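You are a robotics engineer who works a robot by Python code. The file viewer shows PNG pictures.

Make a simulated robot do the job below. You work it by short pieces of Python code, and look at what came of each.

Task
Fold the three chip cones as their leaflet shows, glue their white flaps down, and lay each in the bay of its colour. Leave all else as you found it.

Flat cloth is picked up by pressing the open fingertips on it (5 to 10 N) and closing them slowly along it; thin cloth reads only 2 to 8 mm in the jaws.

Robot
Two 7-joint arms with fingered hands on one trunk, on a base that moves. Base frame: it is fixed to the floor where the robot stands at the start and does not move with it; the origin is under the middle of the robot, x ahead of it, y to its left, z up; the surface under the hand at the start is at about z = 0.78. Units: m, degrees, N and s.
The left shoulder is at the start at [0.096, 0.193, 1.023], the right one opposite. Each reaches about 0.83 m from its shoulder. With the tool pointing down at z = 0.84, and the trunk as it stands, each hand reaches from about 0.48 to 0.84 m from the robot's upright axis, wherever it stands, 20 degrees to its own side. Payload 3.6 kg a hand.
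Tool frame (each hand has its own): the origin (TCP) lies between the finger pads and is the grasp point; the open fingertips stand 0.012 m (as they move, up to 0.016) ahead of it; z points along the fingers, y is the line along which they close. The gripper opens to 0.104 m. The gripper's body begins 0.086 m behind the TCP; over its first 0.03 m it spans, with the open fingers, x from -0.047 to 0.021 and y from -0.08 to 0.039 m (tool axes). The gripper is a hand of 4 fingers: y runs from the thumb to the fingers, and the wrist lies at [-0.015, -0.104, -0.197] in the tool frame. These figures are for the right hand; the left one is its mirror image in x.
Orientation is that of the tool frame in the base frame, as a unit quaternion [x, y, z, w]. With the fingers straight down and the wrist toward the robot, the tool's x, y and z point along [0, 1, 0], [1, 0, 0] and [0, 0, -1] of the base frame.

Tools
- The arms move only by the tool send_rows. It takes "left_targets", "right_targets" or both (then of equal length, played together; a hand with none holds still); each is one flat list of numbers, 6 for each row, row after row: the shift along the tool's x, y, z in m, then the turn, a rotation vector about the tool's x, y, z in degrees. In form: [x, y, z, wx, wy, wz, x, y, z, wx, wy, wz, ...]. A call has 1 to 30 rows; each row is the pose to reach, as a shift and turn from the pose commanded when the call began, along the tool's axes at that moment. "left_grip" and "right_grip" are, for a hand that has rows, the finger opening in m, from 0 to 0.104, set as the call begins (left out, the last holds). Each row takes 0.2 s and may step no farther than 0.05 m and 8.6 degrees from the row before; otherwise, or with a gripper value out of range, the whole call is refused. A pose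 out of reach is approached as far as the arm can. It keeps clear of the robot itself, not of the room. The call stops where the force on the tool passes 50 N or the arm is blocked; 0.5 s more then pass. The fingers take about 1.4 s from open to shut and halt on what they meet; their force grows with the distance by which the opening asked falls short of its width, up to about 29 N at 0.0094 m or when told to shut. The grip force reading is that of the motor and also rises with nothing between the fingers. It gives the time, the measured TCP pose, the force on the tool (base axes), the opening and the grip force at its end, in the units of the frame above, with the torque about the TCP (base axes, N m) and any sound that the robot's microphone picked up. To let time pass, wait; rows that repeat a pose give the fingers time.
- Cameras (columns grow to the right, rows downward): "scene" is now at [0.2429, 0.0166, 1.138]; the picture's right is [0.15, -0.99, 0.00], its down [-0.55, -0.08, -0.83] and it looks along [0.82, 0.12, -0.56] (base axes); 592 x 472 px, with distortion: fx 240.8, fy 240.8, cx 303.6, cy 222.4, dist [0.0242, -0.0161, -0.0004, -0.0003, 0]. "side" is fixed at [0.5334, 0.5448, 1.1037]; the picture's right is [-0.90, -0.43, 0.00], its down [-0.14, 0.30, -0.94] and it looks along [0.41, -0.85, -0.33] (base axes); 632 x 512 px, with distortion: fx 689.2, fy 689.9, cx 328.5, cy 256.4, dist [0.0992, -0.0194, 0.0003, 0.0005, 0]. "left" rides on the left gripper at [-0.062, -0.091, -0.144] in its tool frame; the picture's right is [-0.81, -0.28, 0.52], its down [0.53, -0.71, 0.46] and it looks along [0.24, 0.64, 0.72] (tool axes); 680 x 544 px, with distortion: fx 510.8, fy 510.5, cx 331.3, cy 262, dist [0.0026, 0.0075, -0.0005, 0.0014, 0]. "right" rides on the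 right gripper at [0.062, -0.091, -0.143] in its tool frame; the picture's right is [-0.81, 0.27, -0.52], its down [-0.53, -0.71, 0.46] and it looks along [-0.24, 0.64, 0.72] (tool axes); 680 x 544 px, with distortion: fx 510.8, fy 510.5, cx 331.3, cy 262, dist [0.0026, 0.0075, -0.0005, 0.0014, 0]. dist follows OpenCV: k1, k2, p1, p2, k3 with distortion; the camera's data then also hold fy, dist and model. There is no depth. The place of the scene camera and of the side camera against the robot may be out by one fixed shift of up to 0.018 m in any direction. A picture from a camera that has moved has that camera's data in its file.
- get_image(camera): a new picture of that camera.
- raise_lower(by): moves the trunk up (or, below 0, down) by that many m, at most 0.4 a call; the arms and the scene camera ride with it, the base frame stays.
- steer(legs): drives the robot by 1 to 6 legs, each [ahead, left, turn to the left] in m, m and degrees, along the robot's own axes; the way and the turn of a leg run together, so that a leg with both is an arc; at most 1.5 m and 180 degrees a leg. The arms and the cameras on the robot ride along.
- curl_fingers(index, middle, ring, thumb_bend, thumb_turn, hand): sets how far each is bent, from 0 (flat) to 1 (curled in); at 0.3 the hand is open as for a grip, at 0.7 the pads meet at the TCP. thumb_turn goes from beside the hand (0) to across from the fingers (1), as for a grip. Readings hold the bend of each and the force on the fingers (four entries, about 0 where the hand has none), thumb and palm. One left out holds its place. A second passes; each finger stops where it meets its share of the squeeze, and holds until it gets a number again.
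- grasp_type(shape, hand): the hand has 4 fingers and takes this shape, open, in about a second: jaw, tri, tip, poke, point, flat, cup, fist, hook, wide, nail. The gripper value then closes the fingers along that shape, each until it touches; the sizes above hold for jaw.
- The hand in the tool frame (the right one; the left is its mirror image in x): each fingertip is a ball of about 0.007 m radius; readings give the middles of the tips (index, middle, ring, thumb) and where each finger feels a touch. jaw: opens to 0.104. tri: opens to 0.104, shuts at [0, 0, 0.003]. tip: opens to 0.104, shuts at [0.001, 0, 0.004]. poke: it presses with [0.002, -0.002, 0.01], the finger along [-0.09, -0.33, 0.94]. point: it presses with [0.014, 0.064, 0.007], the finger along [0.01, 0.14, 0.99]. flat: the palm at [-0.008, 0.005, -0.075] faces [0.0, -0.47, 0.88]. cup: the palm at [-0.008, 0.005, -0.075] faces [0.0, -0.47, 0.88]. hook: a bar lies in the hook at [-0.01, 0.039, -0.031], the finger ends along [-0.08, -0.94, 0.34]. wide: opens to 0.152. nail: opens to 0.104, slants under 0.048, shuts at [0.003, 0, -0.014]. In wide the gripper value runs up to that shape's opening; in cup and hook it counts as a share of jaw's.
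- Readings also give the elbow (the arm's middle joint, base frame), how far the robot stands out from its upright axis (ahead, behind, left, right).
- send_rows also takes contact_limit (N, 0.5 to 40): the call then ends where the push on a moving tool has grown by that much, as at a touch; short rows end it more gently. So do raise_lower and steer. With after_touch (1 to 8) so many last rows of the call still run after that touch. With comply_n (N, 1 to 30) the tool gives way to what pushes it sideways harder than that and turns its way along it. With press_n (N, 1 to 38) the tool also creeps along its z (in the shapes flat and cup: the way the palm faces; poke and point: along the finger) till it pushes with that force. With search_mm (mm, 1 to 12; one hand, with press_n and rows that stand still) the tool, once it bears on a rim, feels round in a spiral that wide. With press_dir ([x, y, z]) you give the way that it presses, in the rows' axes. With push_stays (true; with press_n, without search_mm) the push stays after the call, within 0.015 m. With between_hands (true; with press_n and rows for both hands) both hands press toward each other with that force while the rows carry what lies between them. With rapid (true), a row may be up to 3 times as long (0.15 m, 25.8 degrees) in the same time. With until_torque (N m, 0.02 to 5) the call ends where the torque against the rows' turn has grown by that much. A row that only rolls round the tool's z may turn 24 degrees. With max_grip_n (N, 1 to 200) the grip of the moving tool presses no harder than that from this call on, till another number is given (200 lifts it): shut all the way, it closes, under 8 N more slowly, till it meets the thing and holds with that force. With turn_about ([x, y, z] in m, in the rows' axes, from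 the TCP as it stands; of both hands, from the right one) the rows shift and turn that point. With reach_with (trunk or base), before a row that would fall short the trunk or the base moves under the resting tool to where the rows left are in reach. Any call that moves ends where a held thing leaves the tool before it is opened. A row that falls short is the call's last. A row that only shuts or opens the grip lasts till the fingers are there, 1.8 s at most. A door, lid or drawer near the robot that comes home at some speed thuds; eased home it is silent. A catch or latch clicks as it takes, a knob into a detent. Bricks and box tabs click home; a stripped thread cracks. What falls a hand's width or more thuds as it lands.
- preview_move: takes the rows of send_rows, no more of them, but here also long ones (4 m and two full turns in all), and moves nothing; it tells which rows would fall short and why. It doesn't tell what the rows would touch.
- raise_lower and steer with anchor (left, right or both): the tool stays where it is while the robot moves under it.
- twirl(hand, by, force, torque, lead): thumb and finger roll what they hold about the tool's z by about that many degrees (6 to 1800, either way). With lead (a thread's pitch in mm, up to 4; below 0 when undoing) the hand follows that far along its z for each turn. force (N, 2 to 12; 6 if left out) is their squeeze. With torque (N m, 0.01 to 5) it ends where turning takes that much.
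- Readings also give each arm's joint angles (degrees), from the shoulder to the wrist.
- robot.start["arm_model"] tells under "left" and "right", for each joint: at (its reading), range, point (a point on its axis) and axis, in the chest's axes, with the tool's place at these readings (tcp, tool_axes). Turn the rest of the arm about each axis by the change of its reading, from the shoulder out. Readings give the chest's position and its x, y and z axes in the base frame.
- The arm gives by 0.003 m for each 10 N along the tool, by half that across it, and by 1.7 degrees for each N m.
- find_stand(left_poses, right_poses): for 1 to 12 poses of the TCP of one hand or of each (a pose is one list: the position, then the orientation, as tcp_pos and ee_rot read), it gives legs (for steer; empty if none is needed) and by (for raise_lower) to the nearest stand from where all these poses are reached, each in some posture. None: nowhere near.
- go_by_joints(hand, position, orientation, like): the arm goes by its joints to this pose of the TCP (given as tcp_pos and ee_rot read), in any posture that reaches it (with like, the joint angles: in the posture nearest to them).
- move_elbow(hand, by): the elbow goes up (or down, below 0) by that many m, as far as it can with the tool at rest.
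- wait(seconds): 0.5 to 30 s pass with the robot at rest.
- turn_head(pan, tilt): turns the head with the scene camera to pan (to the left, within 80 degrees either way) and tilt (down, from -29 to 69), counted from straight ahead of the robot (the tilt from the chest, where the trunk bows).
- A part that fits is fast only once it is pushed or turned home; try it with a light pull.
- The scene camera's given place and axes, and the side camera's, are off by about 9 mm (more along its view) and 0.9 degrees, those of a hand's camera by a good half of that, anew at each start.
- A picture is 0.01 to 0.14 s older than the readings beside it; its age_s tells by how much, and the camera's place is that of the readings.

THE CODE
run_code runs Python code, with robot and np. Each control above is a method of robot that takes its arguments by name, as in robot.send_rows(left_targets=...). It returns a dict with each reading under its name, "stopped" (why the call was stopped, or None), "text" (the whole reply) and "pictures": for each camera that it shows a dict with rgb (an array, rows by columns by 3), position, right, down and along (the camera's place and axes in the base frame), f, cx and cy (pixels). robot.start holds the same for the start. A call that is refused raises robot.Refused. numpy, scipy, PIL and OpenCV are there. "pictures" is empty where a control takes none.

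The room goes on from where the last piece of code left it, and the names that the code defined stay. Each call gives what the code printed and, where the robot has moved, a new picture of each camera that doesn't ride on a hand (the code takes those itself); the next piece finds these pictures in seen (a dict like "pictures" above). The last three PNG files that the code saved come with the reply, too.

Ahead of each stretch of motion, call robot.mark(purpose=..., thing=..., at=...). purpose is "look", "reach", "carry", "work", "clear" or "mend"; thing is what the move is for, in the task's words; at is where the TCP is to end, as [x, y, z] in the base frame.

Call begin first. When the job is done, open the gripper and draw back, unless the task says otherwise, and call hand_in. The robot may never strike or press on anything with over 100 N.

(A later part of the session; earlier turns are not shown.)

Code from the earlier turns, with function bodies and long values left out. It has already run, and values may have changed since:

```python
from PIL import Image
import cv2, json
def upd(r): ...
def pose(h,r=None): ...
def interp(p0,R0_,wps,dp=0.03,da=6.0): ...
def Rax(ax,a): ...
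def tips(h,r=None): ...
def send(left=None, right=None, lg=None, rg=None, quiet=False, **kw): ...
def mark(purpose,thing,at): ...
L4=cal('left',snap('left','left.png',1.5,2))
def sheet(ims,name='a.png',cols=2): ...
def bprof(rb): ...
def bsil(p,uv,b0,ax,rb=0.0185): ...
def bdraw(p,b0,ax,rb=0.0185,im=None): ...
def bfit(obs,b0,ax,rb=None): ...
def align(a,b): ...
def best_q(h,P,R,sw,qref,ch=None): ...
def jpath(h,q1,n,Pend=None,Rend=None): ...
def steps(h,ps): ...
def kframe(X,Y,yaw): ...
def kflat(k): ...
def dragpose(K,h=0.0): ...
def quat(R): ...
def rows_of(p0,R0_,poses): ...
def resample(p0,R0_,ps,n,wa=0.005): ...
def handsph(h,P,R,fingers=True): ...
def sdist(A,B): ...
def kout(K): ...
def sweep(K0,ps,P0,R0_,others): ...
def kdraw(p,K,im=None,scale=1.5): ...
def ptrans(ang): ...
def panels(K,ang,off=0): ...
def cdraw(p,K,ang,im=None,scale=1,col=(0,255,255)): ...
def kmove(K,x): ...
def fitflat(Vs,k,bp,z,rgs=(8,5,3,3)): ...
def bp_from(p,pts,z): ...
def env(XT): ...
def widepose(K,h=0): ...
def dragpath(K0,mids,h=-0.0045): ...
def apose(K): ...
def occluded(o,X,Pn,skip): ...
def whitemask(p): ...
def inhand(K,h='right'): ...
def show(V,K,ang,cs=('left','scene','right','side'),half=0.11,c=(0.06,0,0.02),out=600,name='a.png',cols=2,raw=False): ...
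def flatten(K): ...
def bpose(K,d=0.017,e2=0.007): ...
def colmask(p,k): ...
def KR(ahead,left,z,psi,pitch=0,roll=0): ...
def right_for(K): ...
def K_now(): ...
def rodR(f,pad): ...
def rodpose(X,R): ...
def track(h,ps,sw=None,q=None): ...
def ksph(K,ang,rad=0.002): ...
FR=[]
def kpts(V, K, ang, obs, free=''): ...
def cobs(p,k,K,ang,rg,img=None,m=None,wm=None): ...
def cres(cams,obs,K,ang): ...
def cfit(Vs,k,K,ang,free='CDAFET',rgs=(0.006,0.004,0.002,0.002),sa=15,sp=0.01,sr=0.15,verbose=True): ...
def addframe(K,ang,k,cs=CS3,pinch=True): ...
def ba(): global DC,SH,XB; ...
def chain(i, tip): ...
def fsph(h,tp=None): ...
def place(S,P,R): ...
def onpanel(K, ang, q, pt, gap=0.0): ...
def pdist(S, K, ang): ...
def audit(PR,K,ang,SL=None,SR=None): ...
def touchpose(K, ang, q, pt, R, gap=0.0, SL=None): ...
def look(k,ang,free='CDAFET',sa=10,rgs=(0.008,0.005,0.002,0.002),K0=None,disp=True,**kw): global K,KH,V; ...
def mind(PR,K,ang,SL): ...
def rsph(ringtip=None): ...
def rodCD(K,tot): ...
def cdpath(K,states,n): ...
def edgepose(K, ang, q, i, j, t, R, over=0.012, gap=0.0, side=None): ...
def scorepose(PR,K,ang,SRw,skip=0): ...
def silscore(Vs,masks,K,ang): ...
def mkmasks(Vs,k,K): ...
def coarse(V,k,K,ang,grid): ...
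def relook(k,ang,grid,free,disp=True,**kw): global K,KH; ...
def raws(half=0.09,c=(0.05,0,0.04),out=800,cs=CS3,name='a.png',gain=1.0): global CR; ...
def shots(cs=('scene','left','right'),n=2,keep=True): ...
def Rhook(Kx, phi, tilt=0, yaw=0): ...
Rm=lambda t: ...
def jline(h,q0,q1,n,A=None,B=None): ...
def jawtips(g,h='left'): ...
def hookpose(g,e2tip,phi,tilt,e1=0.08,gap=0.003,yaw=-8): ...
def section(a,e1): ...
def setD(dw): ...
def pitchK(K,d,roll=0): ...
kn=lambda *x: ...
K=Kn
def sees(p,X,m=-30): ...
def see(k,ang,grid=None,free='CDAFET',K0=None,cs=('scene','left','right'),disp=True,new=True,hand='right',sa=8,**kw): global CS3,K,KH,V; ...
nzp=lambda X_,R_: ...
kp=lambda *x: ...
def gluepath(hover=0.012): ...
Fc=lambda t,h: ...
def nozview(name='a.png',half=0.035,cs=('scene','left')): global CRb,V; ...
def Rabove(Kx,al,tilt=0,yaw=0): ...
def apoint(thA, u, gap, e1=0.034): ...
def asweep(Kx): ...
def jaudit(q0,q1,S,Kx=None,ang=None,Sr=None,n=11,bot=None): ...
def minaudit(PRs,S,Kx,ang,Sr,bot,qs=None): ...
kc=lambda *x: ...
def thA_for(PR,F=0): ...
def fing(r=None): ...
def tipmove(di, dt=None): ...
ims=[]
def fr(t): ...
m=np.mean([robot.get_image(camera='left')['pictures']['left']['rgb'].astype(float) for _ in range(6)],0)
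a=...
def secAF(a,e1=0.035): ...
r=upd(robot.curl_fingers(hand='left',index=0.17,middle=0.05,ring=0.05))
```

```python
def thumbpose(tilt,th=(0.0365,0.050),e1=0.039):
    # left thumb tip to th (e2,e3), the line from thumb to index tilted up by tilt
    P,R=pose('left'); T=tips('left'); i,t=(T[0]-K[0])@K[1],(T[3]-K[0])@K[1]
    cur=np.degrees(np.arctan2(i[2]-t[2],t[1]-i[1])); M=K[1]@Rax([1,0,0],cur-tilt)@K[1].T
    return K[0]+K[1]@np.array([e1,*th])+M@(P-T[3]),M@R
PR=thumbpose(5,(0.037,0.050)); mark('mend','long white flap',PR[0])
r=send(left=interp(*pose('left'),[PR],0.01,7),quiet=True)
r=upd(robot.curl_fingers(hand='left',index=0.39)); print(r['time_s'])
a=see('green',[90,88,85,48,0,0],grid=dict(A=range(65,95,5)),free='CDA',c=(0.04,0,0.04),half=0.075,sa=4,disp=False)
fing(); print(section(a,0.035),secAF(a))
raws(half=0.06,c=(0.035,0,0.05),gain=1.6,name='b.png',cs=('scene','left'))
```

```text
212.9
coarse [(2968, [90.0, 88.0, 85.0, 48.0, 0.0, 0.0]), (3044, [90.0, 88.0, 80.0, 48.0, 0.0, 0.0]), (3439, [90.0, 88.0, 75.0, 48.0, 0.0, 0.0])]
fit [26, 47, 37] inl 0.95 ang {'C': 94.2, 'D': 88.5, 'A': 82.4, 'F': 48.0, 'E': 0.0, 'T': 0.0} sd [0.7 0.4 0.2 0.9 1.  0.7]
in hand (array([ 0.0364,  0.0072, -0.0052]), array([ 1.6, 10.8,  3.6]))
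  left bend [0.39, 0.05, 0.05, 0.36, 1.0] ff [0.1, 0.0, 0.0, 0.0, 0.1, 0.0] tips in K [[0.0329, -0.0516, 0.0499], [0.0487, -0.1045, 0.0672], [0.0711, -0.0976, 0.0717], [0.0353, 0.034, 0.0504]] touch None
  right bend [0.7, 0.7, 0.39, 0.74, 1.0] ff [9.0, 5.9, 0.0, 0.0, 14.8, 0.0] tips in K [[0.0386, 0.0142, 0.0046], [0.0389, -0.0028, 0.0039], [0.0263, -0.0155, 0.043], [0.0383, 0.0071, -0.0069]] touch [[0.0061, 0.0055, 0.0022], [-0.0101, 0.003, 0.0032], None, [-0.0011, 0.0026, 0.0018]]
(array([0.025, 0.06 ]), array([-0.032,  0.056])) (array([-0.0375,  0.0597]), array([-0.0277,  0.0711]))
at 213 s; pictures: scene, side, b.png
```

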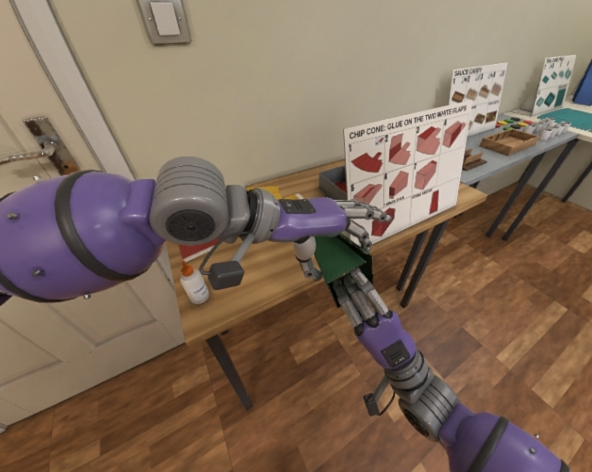

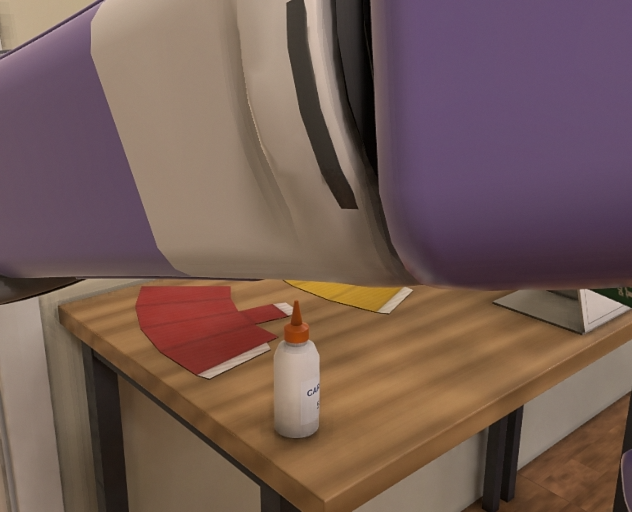

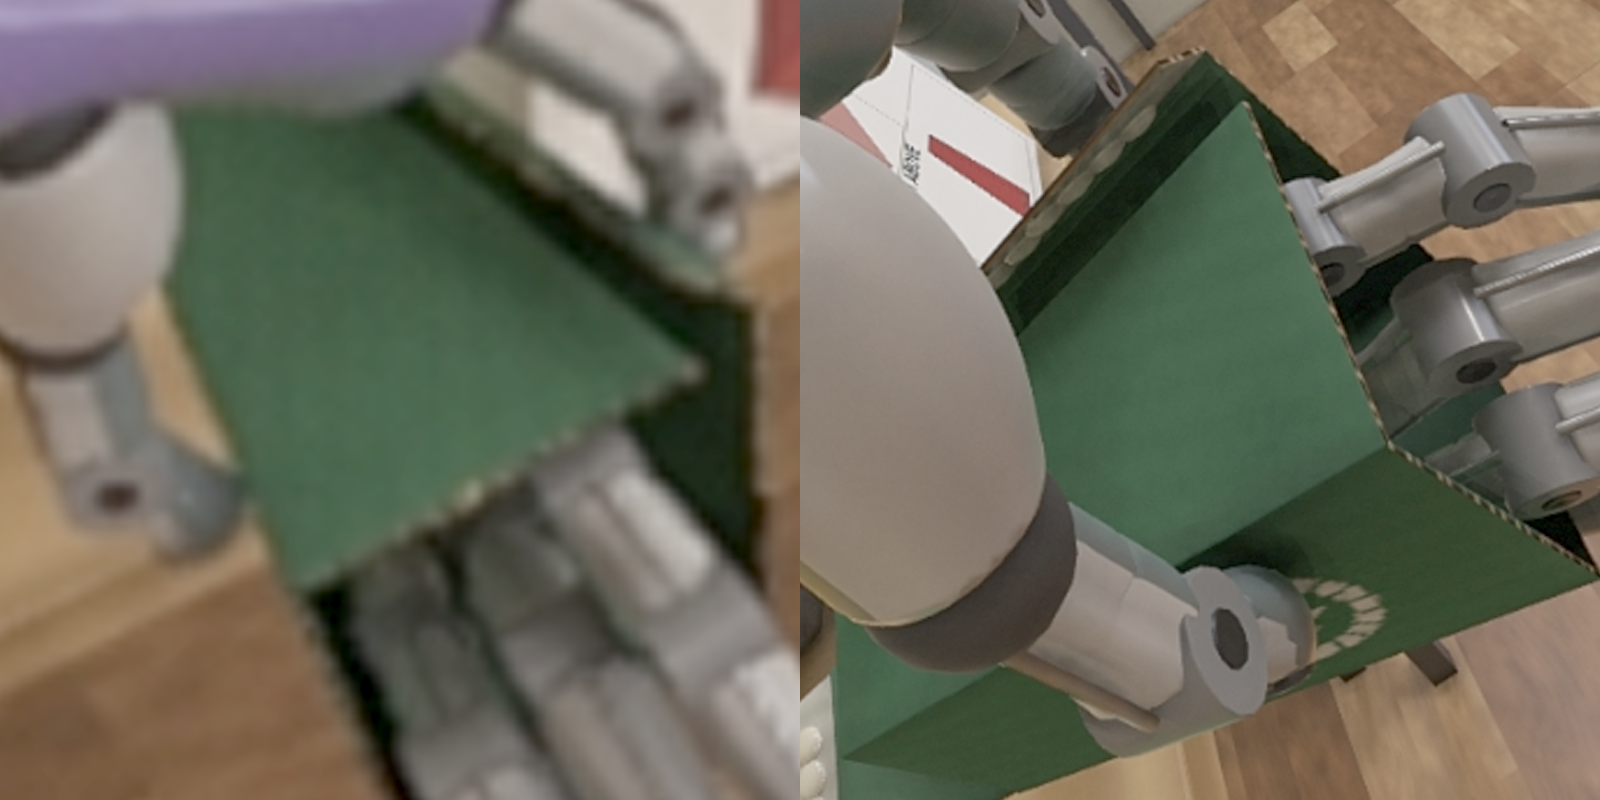

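```python
r=upd(robot.curl_fingers(hand='left',index=0.45)); print(r['time_s']); fing()
T=(tips('left')-K[0])@K[1]; dist=np.hypot(*(T[0]-T[3])[1:]); tl=np.degrees(np.arcsin((0.0735-0.047)/dist)); print(dist,tl)
PR=thumbpose(tl,(0.0385,0.047)); mark('mend','long white flap',PR[0])
r=send(left=interp(*pose('left'),[PR],0.01,5),quiet=True); print(r['time_s'])
a=see('green',[90,88,83,52,0,0],grid=dict(A=range(65,95,5)),free='CDA',c=(0.04,0,0.04),half=0.075,sa=4,disp=False)
fing(); print(section(a,0.035),secAF(a))
raws(half=0.06,c=(0.035,0,0.05),gain=1.6,name='b.png',cs=('scene','left'))
```

```text
213.8
  left bend [0.45, 0.05, 0.05, 0.35, 1.0] ff [0.2, 0.0, 0.1, 0.0, 0.1, 0.0] tips in K [[0.0337, -0.0446, 0.0502], [0.0486, -0.1047, 0.0674], [0.071, -0.0978, 0.0718], [0.0382, 0.0331, 0.0504]] touch None
  right bend [0.7, 0.69, 0.39, 0.74, 1.0] ff [8.7, 5.9, 0.0, 0.0, 14.6, 0.0] tips in K [[0.0386, 0.0142, 0.0045], [0.0389, -0.0028, 0.0038], [0.0263, -0.0154, 0.0429], [0.0383, 0.0071, -0.0069]] touch [[0.0061, 0.0048, 0.0021], [-0.0096, 0.0041, 0.0028], None, [-0.0013, 0.003, 0.0018]]
0.07767634816501152 19.947513908418692
215.2
coarse [(2320, [90.0, 88.0, 90.0, 52.0, 0.0, 0.0]), (2689, [90.0, 88.0, 85.0, 52.0, 0.0, 0.0]), (3091, [90.0, 88.0, 80.0, 52.0, 0.0, 0.0])]
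fit [19, 35, 36] inl 0.93 ang {'C': 91.7, 'D': 87.8, 'A': 90.6, 'F': 52.0, 'E': 0.0, 'T': 0.0} sd [0.7 0.5 0.3 0.8 1.2 1.1]
in hand (array([ 0.0372,  0.0073, -0.0041]), array([ 2.1, 11.1,  0.3]))
  left bend [0.45, 0.05, 0.05, 0.35, 1.0] ff [0.1, 0.0, 0.0, 0.0, 0.1, 0.0] tips in K [[0.0346, -0.0385, 0.0732], [0.049, -0.0911, 0.1073], [0.0714, -0.0834, 0.1096], [0.0397, 0.0358, 0.0508]] touch None
  right bend [0.7, 0.69, 0.39, 0.74, 1.0] ff [8.6, 5.8, 0.0, 0.0, 14.5, 0.0] tips in K [[0.0393, 0.0136, 0.0061], [0.0388, -0.0032, 0.0063], [0.0265, -0.0181, 0.0426], [0.0391, 0.0063, -0.0056]] touch [[0.0057, 0.0056, 0.003], [-0.0114, 0.0041, 0.0027], None, [-0.0011, 0.0029, 0.002]]
(array([0.028, 0.06 ]), array([-0.03 ,  0.059])) (array([-0.0289,  0.06  ]), array([-0.0169,  0.0691]))
at 215 s; pictures: scene, side, b.png
```

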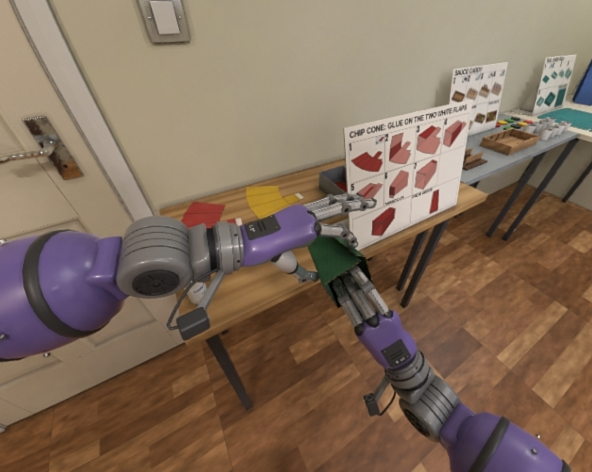

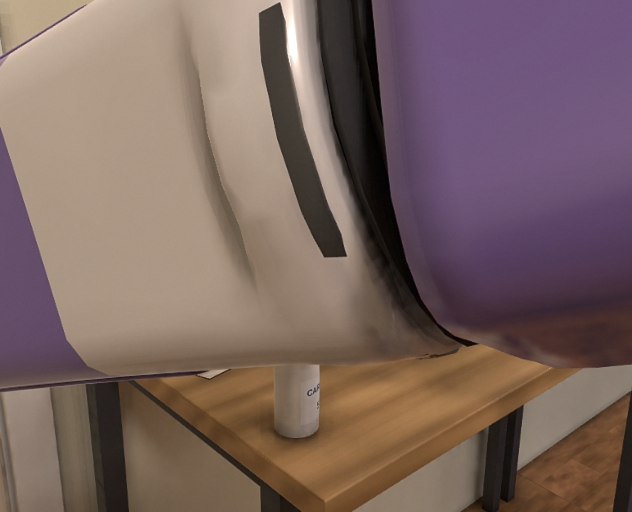

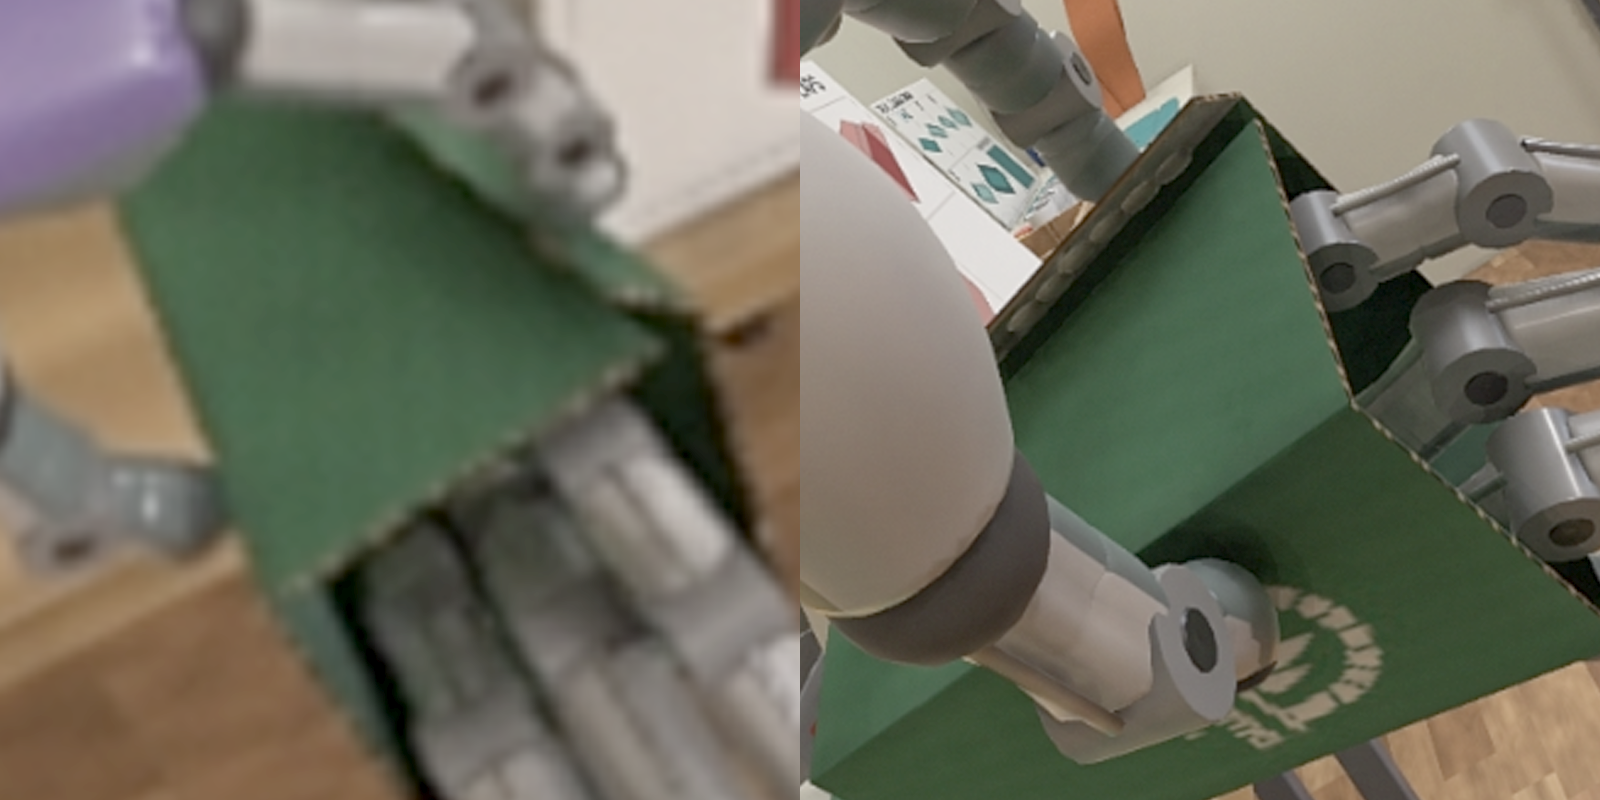

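```python
r=upd(robot.curl_fingers(hand='left',thumb_bend=0.56)); print(r['time_s'],r['left_fingertips']); fing()
r=upd(robot.curl_fingers(hand='right',ring=0.34)); print(r['time_s'],r['left_fingertips'])
a=see('green',[98,82,83,60,0,0],free='CDA',c=(0.04,0,0.04),half=0.075,sa=4,disp=False)
fing(); print(section(a,0.035),secAF(a))
raws(half=0.06,c=(0.035,0,0.05),gain=1.6,name='b.png',cs=('scene','left'))
```

```text
216.5 [[-0.0067, 0.0393, 0.0034], [0.01, 0.1, -0.0134], [0.0324, 0.093, -0.0178], [0.003, -0.0388, 0.0028]]
  left bend [0.45, 0.05, 0.05, 0.33, 1.0] ff [0.5, 0.0, 0.1, 0.0, 0.1, 0.0] tips in K [[0.0331, -0.0382, 0.073], [0.049, -0.0915, 0.1069], [0.0714, -0.0837, 0.1093], [0.0437, 0.0366, 0.0508]] touch [[-0.0086, 0.0343, 0.0068], None, None, None]
  right bend [0.7, 0.69, 0.39, 0.74, 1.0] ff [8.8, 5.5, 0.1, 0.0, 14.7, 0.1] tips in K [[0.0393, 0.0137, 0.0059], [0.0388, -0.0031, 0.0061], [0.0265, -0.018, 0.0424], [0.0391, 0.0064, -0.0058]] touch [[0.0059, 0.0048, 0.0022], [-0.0102, 0.0047, 0.0025], None, [-0.0013, 0.0035, 0.002]]
217.8 [[-0.006, 0.0375, 0.0038], [0.01, 0.1, -0.0134], [0.0324, 0.093, -0.0178], [0.003, -0.0388, 0.0028]]
fit [22, 32, 36] inl 0.88 ang {'C': 90.1, 'D': 86.6, 'A': 82.9, 'F': 60.0, 'E': 0.0, 'T': 0.0} sd [0.7 0.5 0.3 0.9 1.2 0.9]
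in hand (array([ 0.0374,  0.007 , -0.0042]), array([ 1.9, 11.3,  0.9]))
  left bend [0.46, 0.05, 0.05, 0.33, 1.0] ff [0.6, 0.0, 0.0, 0.0, 0.1, 0.1] tips in K [[0.0339, -0.0361, 0.0724], [0.0491, -0.0906, 0.1079], [0.0716, -0.0827, 0.1103], [0.0436, 0.0369, 0.0504]] touch [[-0.0078, 0.0329, 0.0074], None, None, None]
  right bend [0.7, 0.69, 0.34, 0.74, 1.0] ff [8.7, 5.3, 0.0, 0.0, 14.7, 0.1] tips in K [[0.0395, 0.0134, 0.0059], [0.0391, -0.0034, 0.0063], [0.0254, -0.0206, 0.0486], [0.0394, 0.006, -0.0057]] touch [[0.0056, 0.0053, 0.0014], [-0.0109, 0.0044, 0.0031], None, [-0.0014, 0.0036, 0.0022]]
(array([0.029, 0.06 ]), array([-0.028,  0.062])) (array([-0.037 ,  0.0597]), array([-0.0249,  0.0687]))
at 218 s; pictures: scene, side, b.png
```

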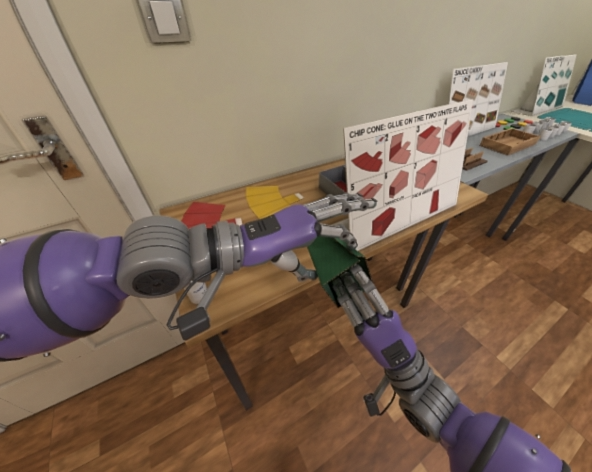

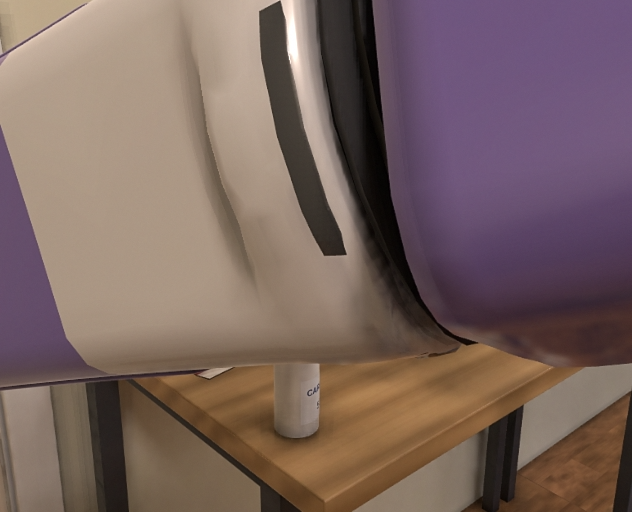

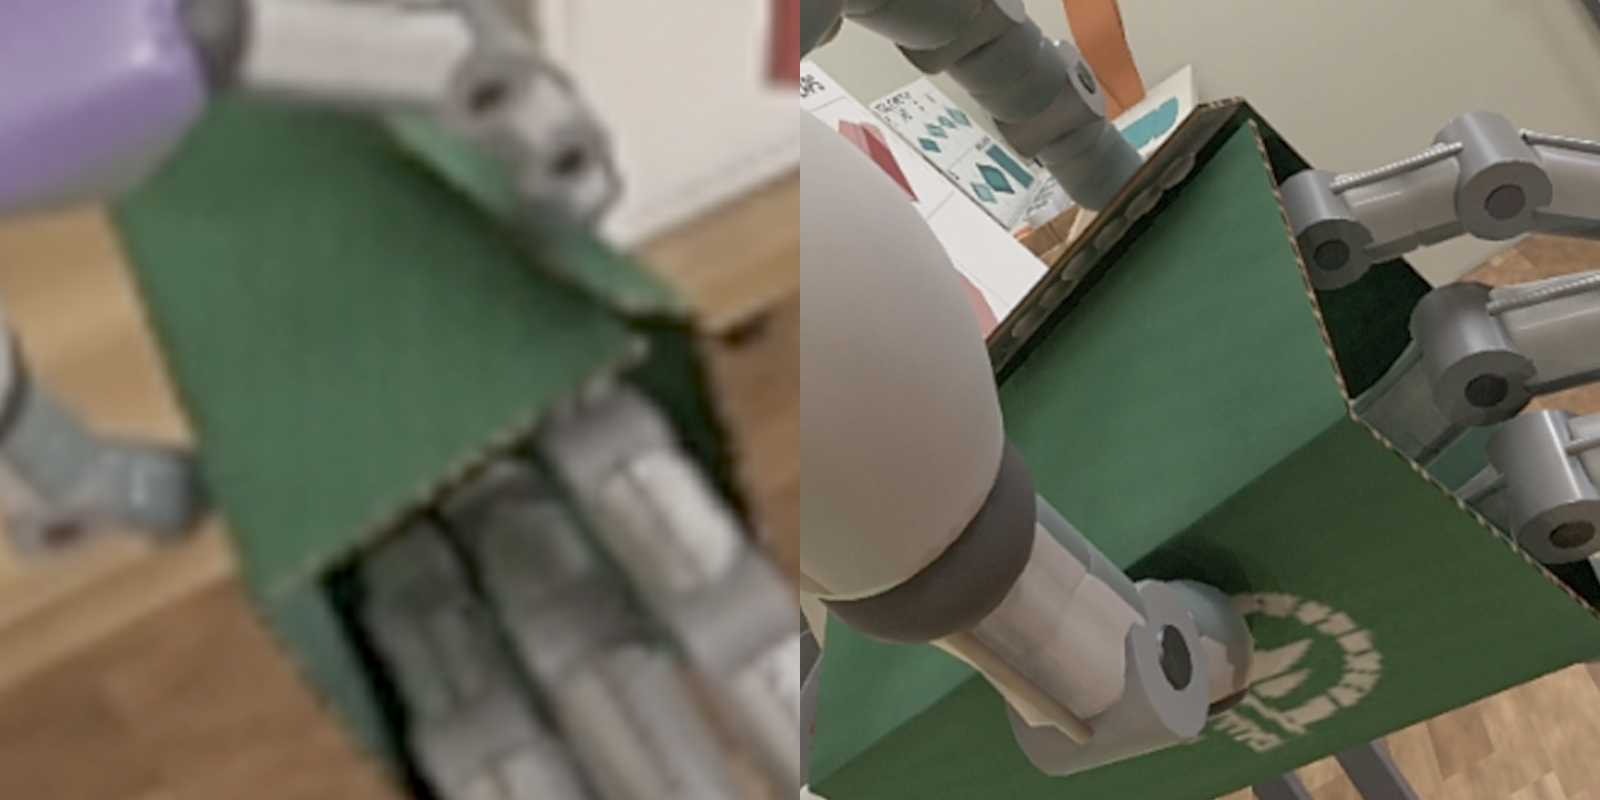

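```python
r=upd(robot.curl_fingers(hand='left',thumb_bend=0.56,thumb_turn=1.0)); print(r['time_s'],r['left_fingertips'])
a=see('green',[98,82,83,60,0,0],free='CDA',c=(0.04,0,0.04),half=0.075,sa=4,disp=False)
fing(); print(section(a,0.035),secAF(a))
raws(half=0.06,c=(0.035,0,0.05),gain=1.6,name='b.png',cs=('scene','left'))
```

```text
219.2 [[-0.0062, 0.0361, 0.0036], [0.01, 0.1, -0.0134], [0.0324, 0.093, -0.0178], [0.0016, -0.0423, 0.0044]]
fit [12, 30, 38] inl 0.89 ang {'C': 96.8, 'D': 79.4, 'A': 84.4, 'F': 60.0, 'E': 0.0, 'T': 0.0} sd [0.9 0.6 0.3 1.2 1.6 1. ]
in hand (array([ 0.0363,  0.006 , -0.0051]), array([ 1.4, 11.3,  2.6]))
  left bend [0.48, 0.05, 0.05, 0.11, 1.0] ff [0.5, 0.1, 0.1, 0.1, 0.0, 0.1] tips in K [[0.0329, -0.0334, 0.0727], [0.0488, -0.088, 0.1102], [0.0711, -0.0798, 0.1123], [0.0408, 0.0403, 0.0461]] touch [[-0.0072, 0.0312, 0.0066], None, None, None]
  right bend [0.7, 0.69, 0.34, 0.74, 1.0] ff [8.7, 5.3, 0.0, 0.0, 14.7, 0.1] tips in K [[0.0382, 0.0127, 0.0048], [0.038, -0.0041, 0.0057], [0.0245, -0.02, 0.0486], [0.0382, 0.005, -0.0066]] touch [[0.0056, 0.0055, 0.002], [-0.0114, 0.0042, 0.0026], None, [-0.0011, 0.0028, 0.0011]]
(array([0.022, 0.059]), array([-0.035,  0.062])) (array([-0.0354,  0.0599]), array([-0.0231,  0.0685]))
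at 219 s; pictures: scene, side, b.png
```

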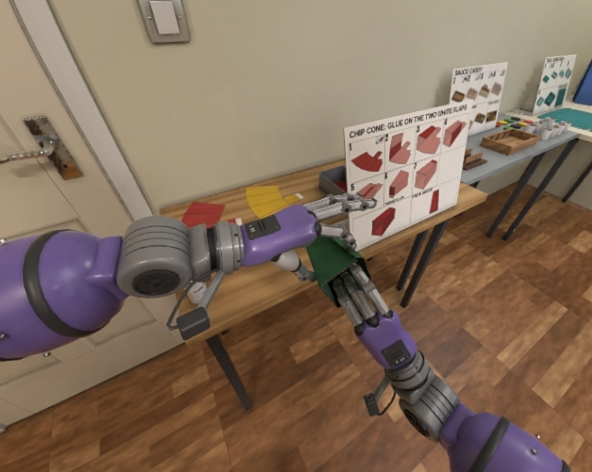

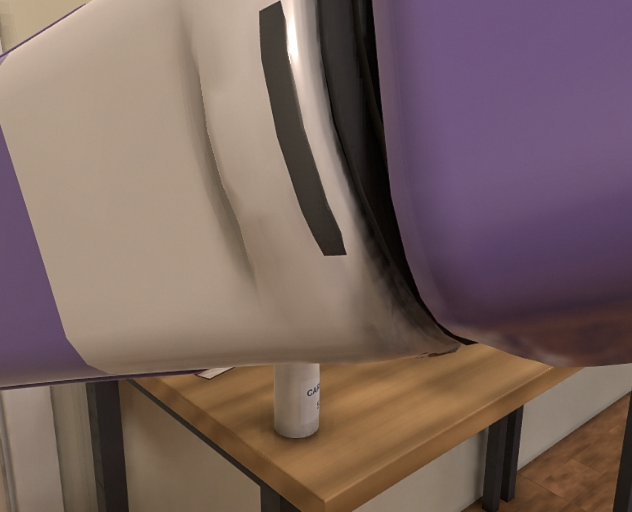

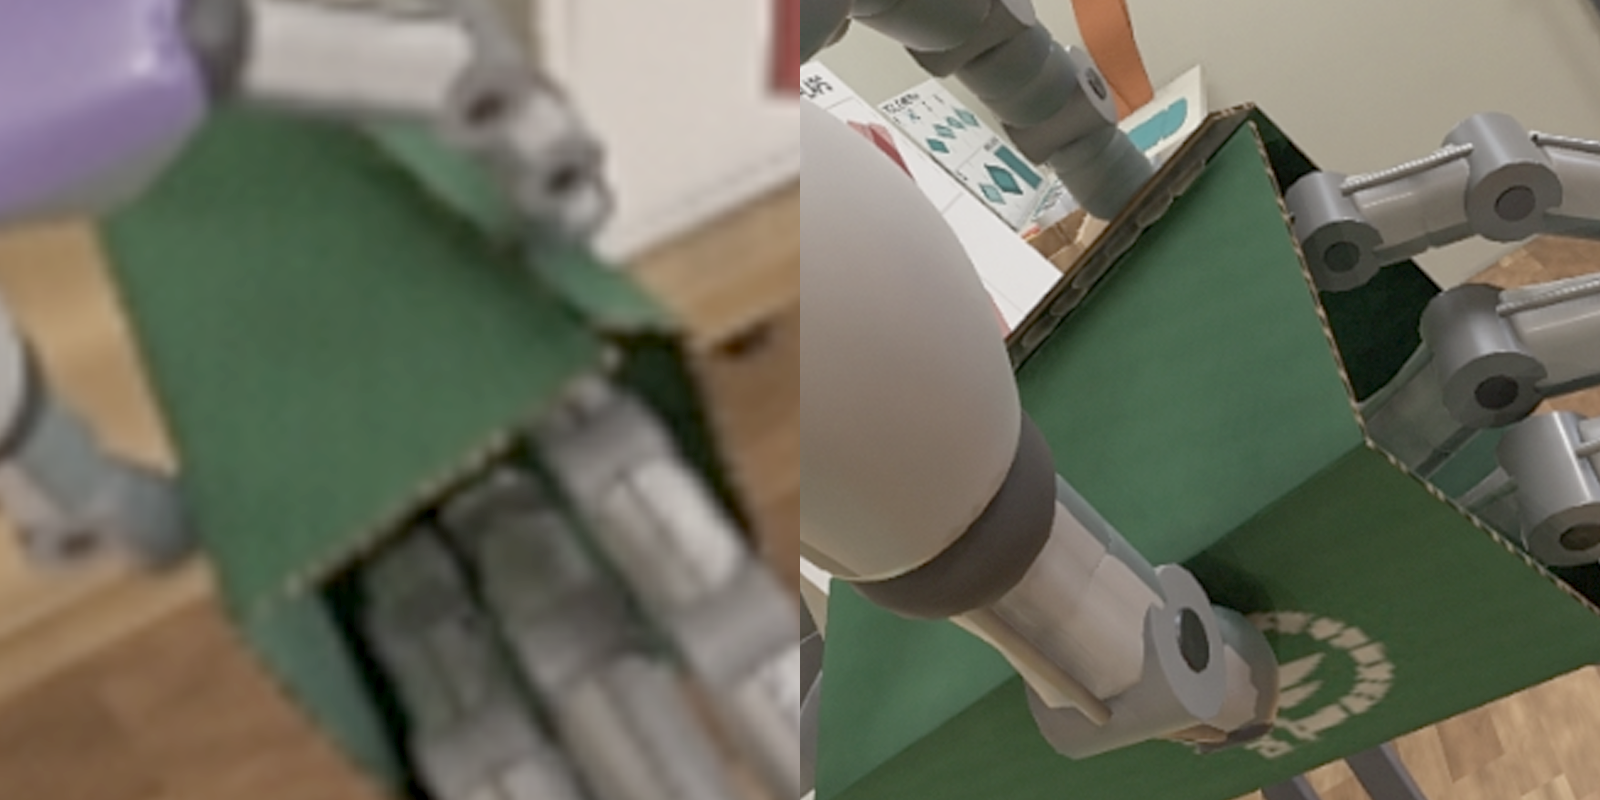

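```python
r=upd(robot.curl_fingers(hand='left',thumb_bend=0.57)); print(r['time_s'],r['left_fingertips'])
a=see('green',[94,86,86,60,0,0],free='CDA',c=(0.04,0,0.04),half=0.075,sa=4,disp=False)
fing(); print(section(a,0.035),secAF(a))
raws(half=0.06,c=(0.035,0,0.05),gain=1.6,name='b.png',cs=('scene','left'))
```

```text
220.6 [[-0.0054, 0.0369, 0.0034], [0.01, 0.1, -0.0134], [0.0324, 0.093, -0.0178], [0.0033, -0.0434, 0.0048]]
fit [22, 45, 44] inl 0.92 ang {'C': 84.7, 'D': 88.3, 'A': 85.5, 'F': 60.0, 'E': 0.0, 'T': 0.0} sd [0.9 0.6 0.3 0.9 0.8 0.8]
in hand (array([ 0.0377,  0.0061, -0.004 ]), array([ 1.8, 11.2,  3.1]))
  left bend [0.47, 0.05, 0.05, 0.11, 1.0] ff [0.5, 0.0, 0.0, 0.0, 0.1, 0.1] tips in K [[0.035, -0.0332, 0.0745], [0.0498, -0.0869, 0.1118], [0.0722, -0.0789, 0.1139], [0.0442, 0.0419, 0.046]] touch [[-0.0081, 0.0323, 0.0074], None, None, None]
  right bend [0.7, 0.69, 0.34, 0.74, 1.0] ff [8.7, 5.4, 0.0, 0.1, 14.7, 0.1] tips in K [[0.0397, 0.0129, 0.0059], [0.0394, -0.0038, 0.0069], [0.0258, -0.0194, 0.0499], [0.0396, 0.0051, -0.0055]] touch [[0.0055, 0.0056, 0.0017], [-0.0107, 0.0037, 0.0031], None, [-0.0007, 0.003, 0.0023]]
(array([0.035, 0.06 ]), array([-0.022,  0.066])) (array([-0.0342,  0.0599]), array([-0.0218,  0.0683]))
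at 221 s; pictures: scene, side, b.png
```

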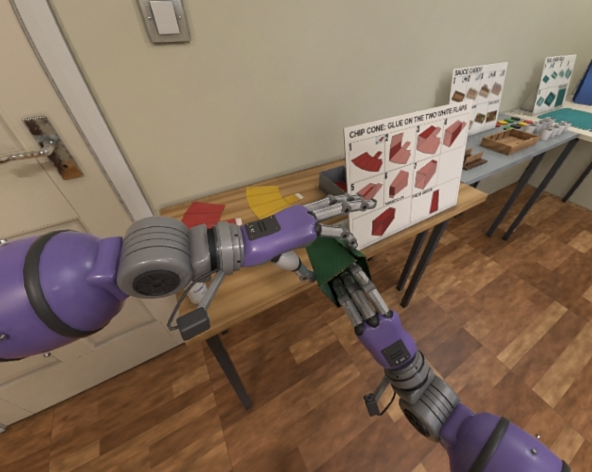

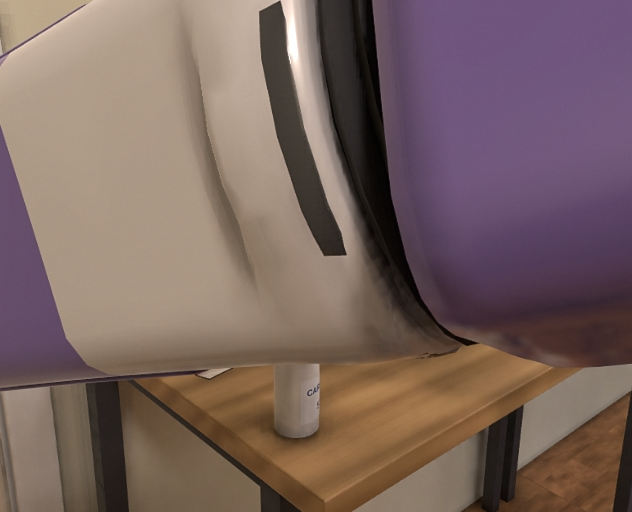

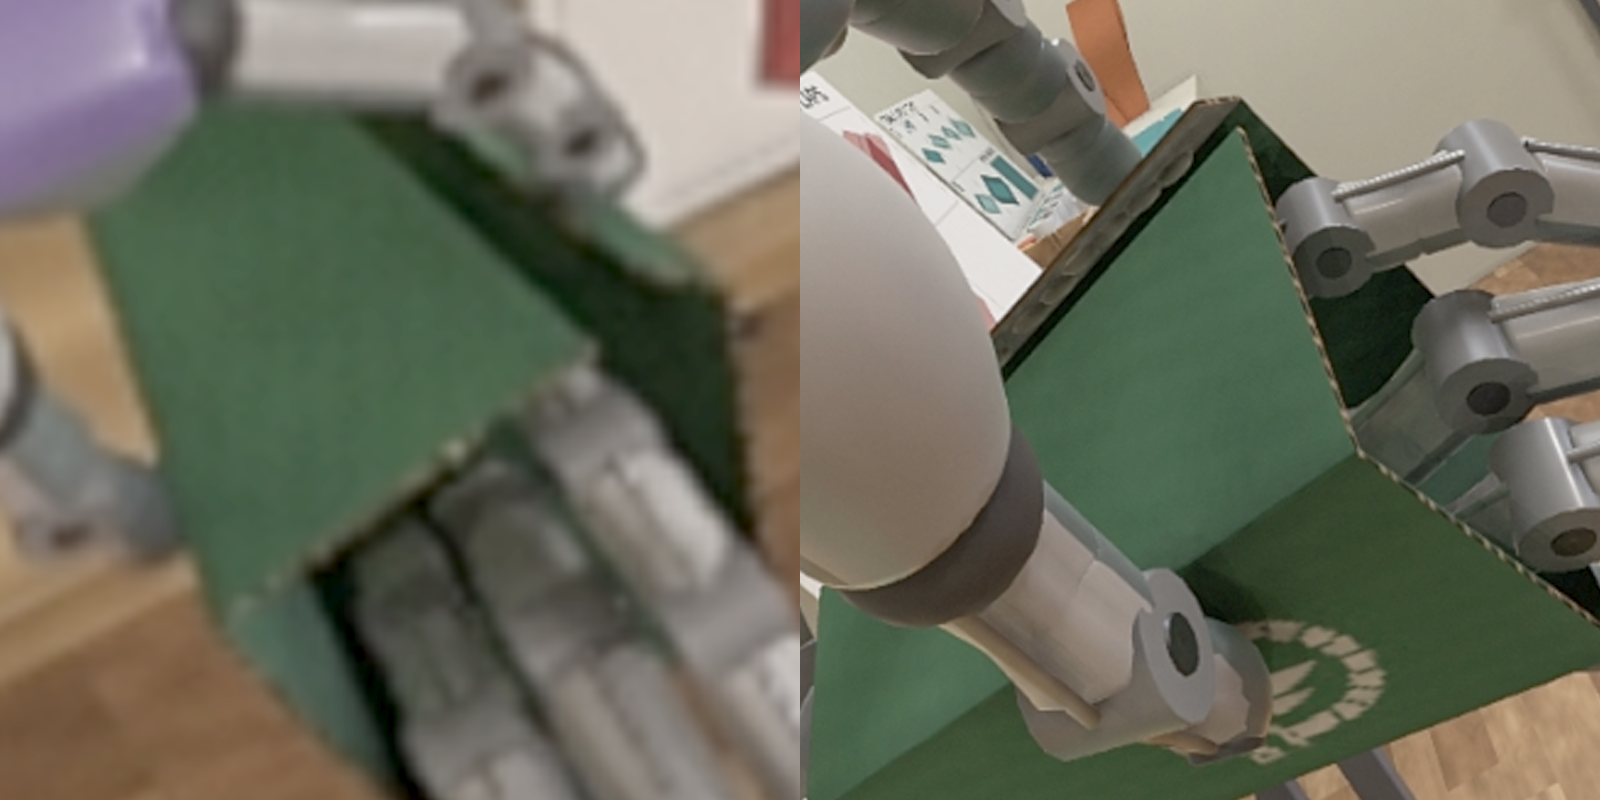

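```python
P,R=pose('left'); print((P-K[0])@K[1],(K[1].T@R).round(2))
PR=(P+K[1]@np.array([0.0,0.0055,0.0015]),R); mark('mend','long white flap',PR[0])
r=send(left=[(P,R)]*2+interp(P,R,[PR],0.002,2)+[PR]*3,lg=0.047,max_grip_n=10); print(r['left_fingertips'])
a=see('green',[92,88,88,70,0,0],free='CDA',c=(0.04,0,0.04),half=0.075,sa=4,disp=False)
fing(); print(section(a,0.035),secAF(a))
raws(half=0.06,c=(0.035,0,0.05),gain=1.6,name='b.png',cs=('scene','left'))
```

```text
[0.0405 0.0027 0.0652] [[ 1.   -0.01  0.01]
 [-0.   -0.94 -0.34]
 [ 0.01  0.34 -0.94]]
t 223.6 stopped: None
  left p [0.5398, -0.014, 0.961] q [0.905, -0.23, -0.099, 0.343] F [-0.3, 0.5, 1.1] open 0.0416 gf 3.0 ff [1.3, 0.0, 0.0, 0.1, 1.4, 0.1] J [86.0, 55.1, -67.3, 124.9, 64.6, -16.4, 7.0] elb [0.7801, 0.4232, 1.0249]
  > left joints allow a turn about the tool's z of: [0.0, -100.0]
[[-0.0067, 0.0257, 0.0037], [0.0115, 0.0235, 0.0035], [0.0277, 0.0212, -0.0002], [-0.0007, -0.0295, 0.0028]]
fit [16, 49, 38] inl 0.91 ang {'C': 88.8, 'D': 90.6, 'A': 92.9, 'F': 70.0, 'E': 0.0, 'T': 0.0} sd [0.7 0.6 0.2 0.9 1.6 0.6]
in hand (array([ 0.0371,  0.0071, -0.0048]), array([0.5, 9.7, 4. ]))
  left bend [0.55, 0.57, 0.59, 0.53, 1.0] ff [1.3, 0.0, 0.0, 0.1, 1.4, 0.1] tips in K [[0.0357, -0.0149, 0.0706], [0.0539, -0.0123, 0.0697], [0.07, -0.0085, 0.0721], [0.0403, 0.037, 0.0514]] touch [[-0.01, 0.027, 0.011], None, None, [-0.001, -0.0241, 0.0055]]
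  right bend [0.7, 0.69, 0.34, 0.74, 1.0] ff [10.2, 4.7, 0.1, 0.0, 15.6, 0.0] tips in K [[0.0393, 0.0142, 0.0048], [0.0397, -0.0033, 0.0043], [0.0272, -0.0175, 0.0499], [0.039, 0.0061, -0.0063]] touch [[0.0067, 0.0049, 0.0018], [-0.0094, 0.0029, 0.0025], None, [-0.0012, 0.003, 0.0019]]
(array([0.031, 0.06 ]), array([-0.027,  0.059])) (array([-0.0265,  0.0599]), array([-0.0121,  0.0641]))
at 224 s; pictures: scene, side, b.png
```

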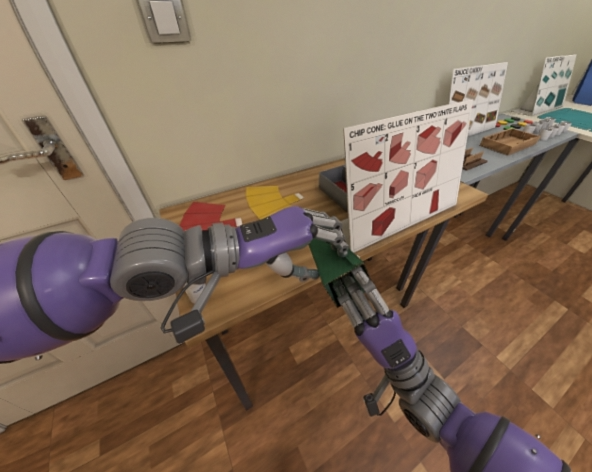

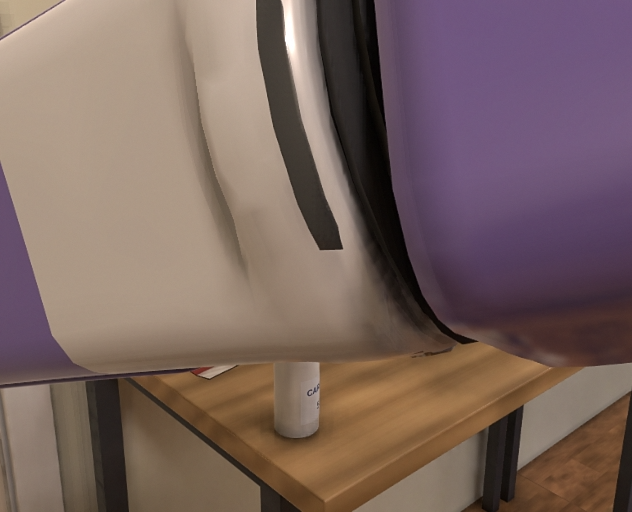

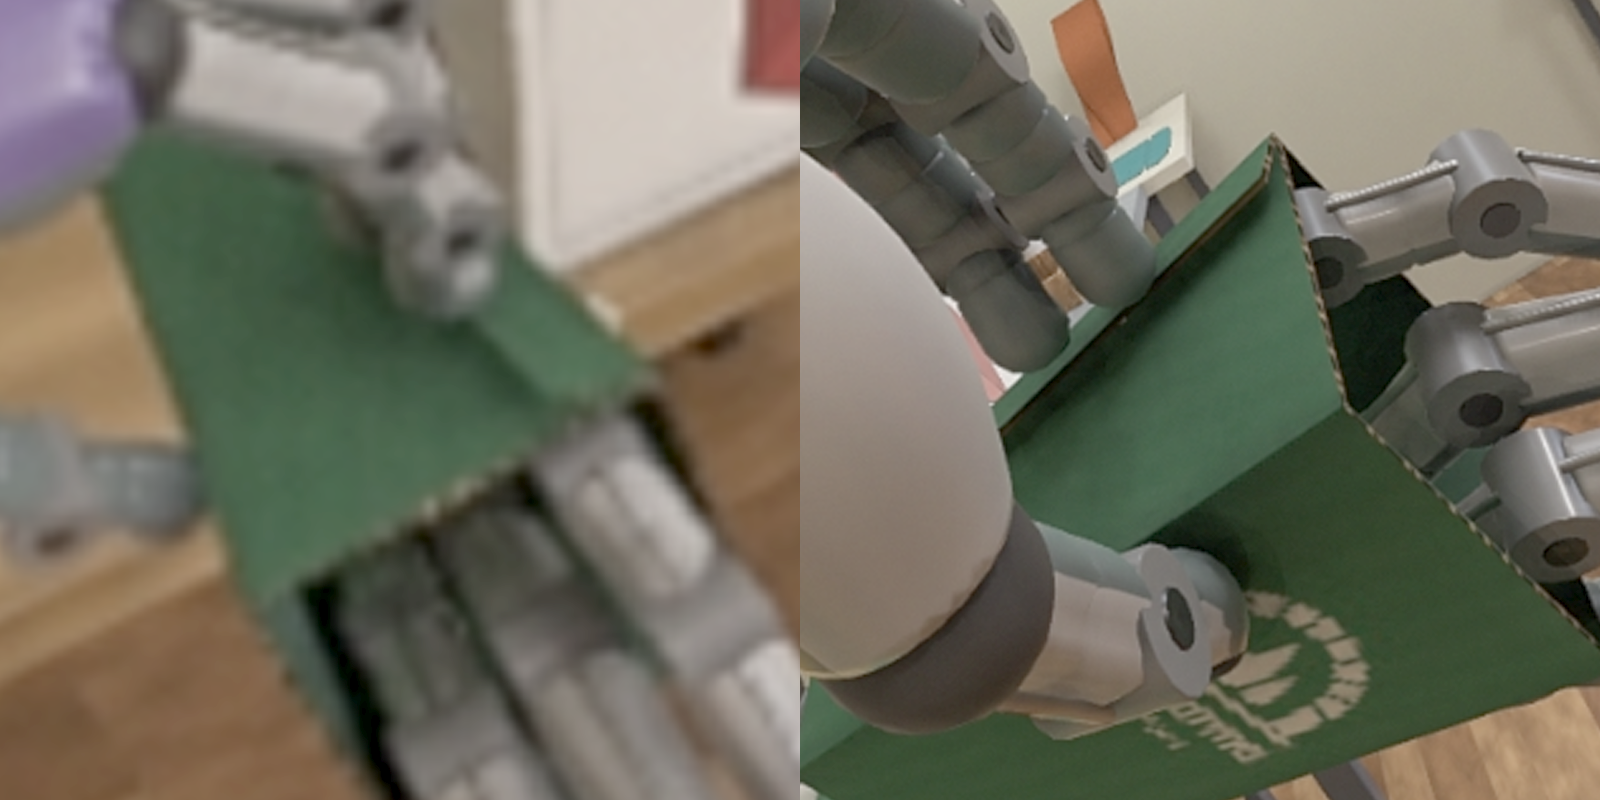

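```python
PR=tipmove((-0.002,-0.0055),-0.003); mark('mend','long white flap',PR[0])
r=send(left=interp(*pose('left'),[PR],0.003,2)+[PR],quiet=True); print(r['time_s'],r['left_wrist_force'],r['left_opening'])
a=see('green',[90,90,90,88,0,0],free='CDA',c=(0.04,0,0.04),half=0.075,sa=3,disp=False)
fing(); print(section(a,0.035),secAF(a))
raws(half=0.06,c=(0.035,0,0.05),gain=1.6,name='b.png',cs=('scene','left'))
```

```text
224.8 [0.9, 2.0, 3.2] 0.0332
fit [17, 45, 38] inl 0.93 ang {'C': 88.5, 'D': 90.2, 'A': 91.9, 'F': 88.0, 'E': 0.0, 'T': 0.0} sd [0.7 0.5 0.3 0.8 1.1 0.5]
in hand (array([ 0.0363,  0.0065, -0.004 ]), array([1.3, 9.9, 6.5]))
  left bend [0.57, 0.6, 0.64, 0.55, 1.0] ff [3.9, 0.0, 0.0, 0.0, 0.9, 0.0] tips in K [[0.0356, -0.0125, 0.0669], [0.0528, -0.007, 0.0661], [0.0692, -0.0018, 0.0678], [0.0407, 0.0386, 0.0494]] touch [[-0.0099, 0.0251, 0.0115], None, None, [-0.0009, -0.0234, 0.005]]
  right bend [0.7, 0.7, 0.35, 0.74, 1.0] ff [10.5, 4.0, 1.0, 0.1, 17.6, 0.1] tips in K [[0.0385, 0.014, 0.0053], [0.0381, -0.0034, 0.0057], [0.0282, -0.0159, 0.0508], [0.0373, 0.0062, -0.0058]] touch [[0.0066, 0.0046, 0.0015], [-0.0101, 0.0022, 0.002], [-0.0319, 0.0604, 0.0003], [-0.0016, 0.0019, 0.002]]
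(array([0.031, 0.06 ]), array([-0.026,  0.06 ])) (array([-0.0275,  0.0599]), array([-0.0124,  0.0596]))
at 225 s; pictures: scene, side, b.png
```

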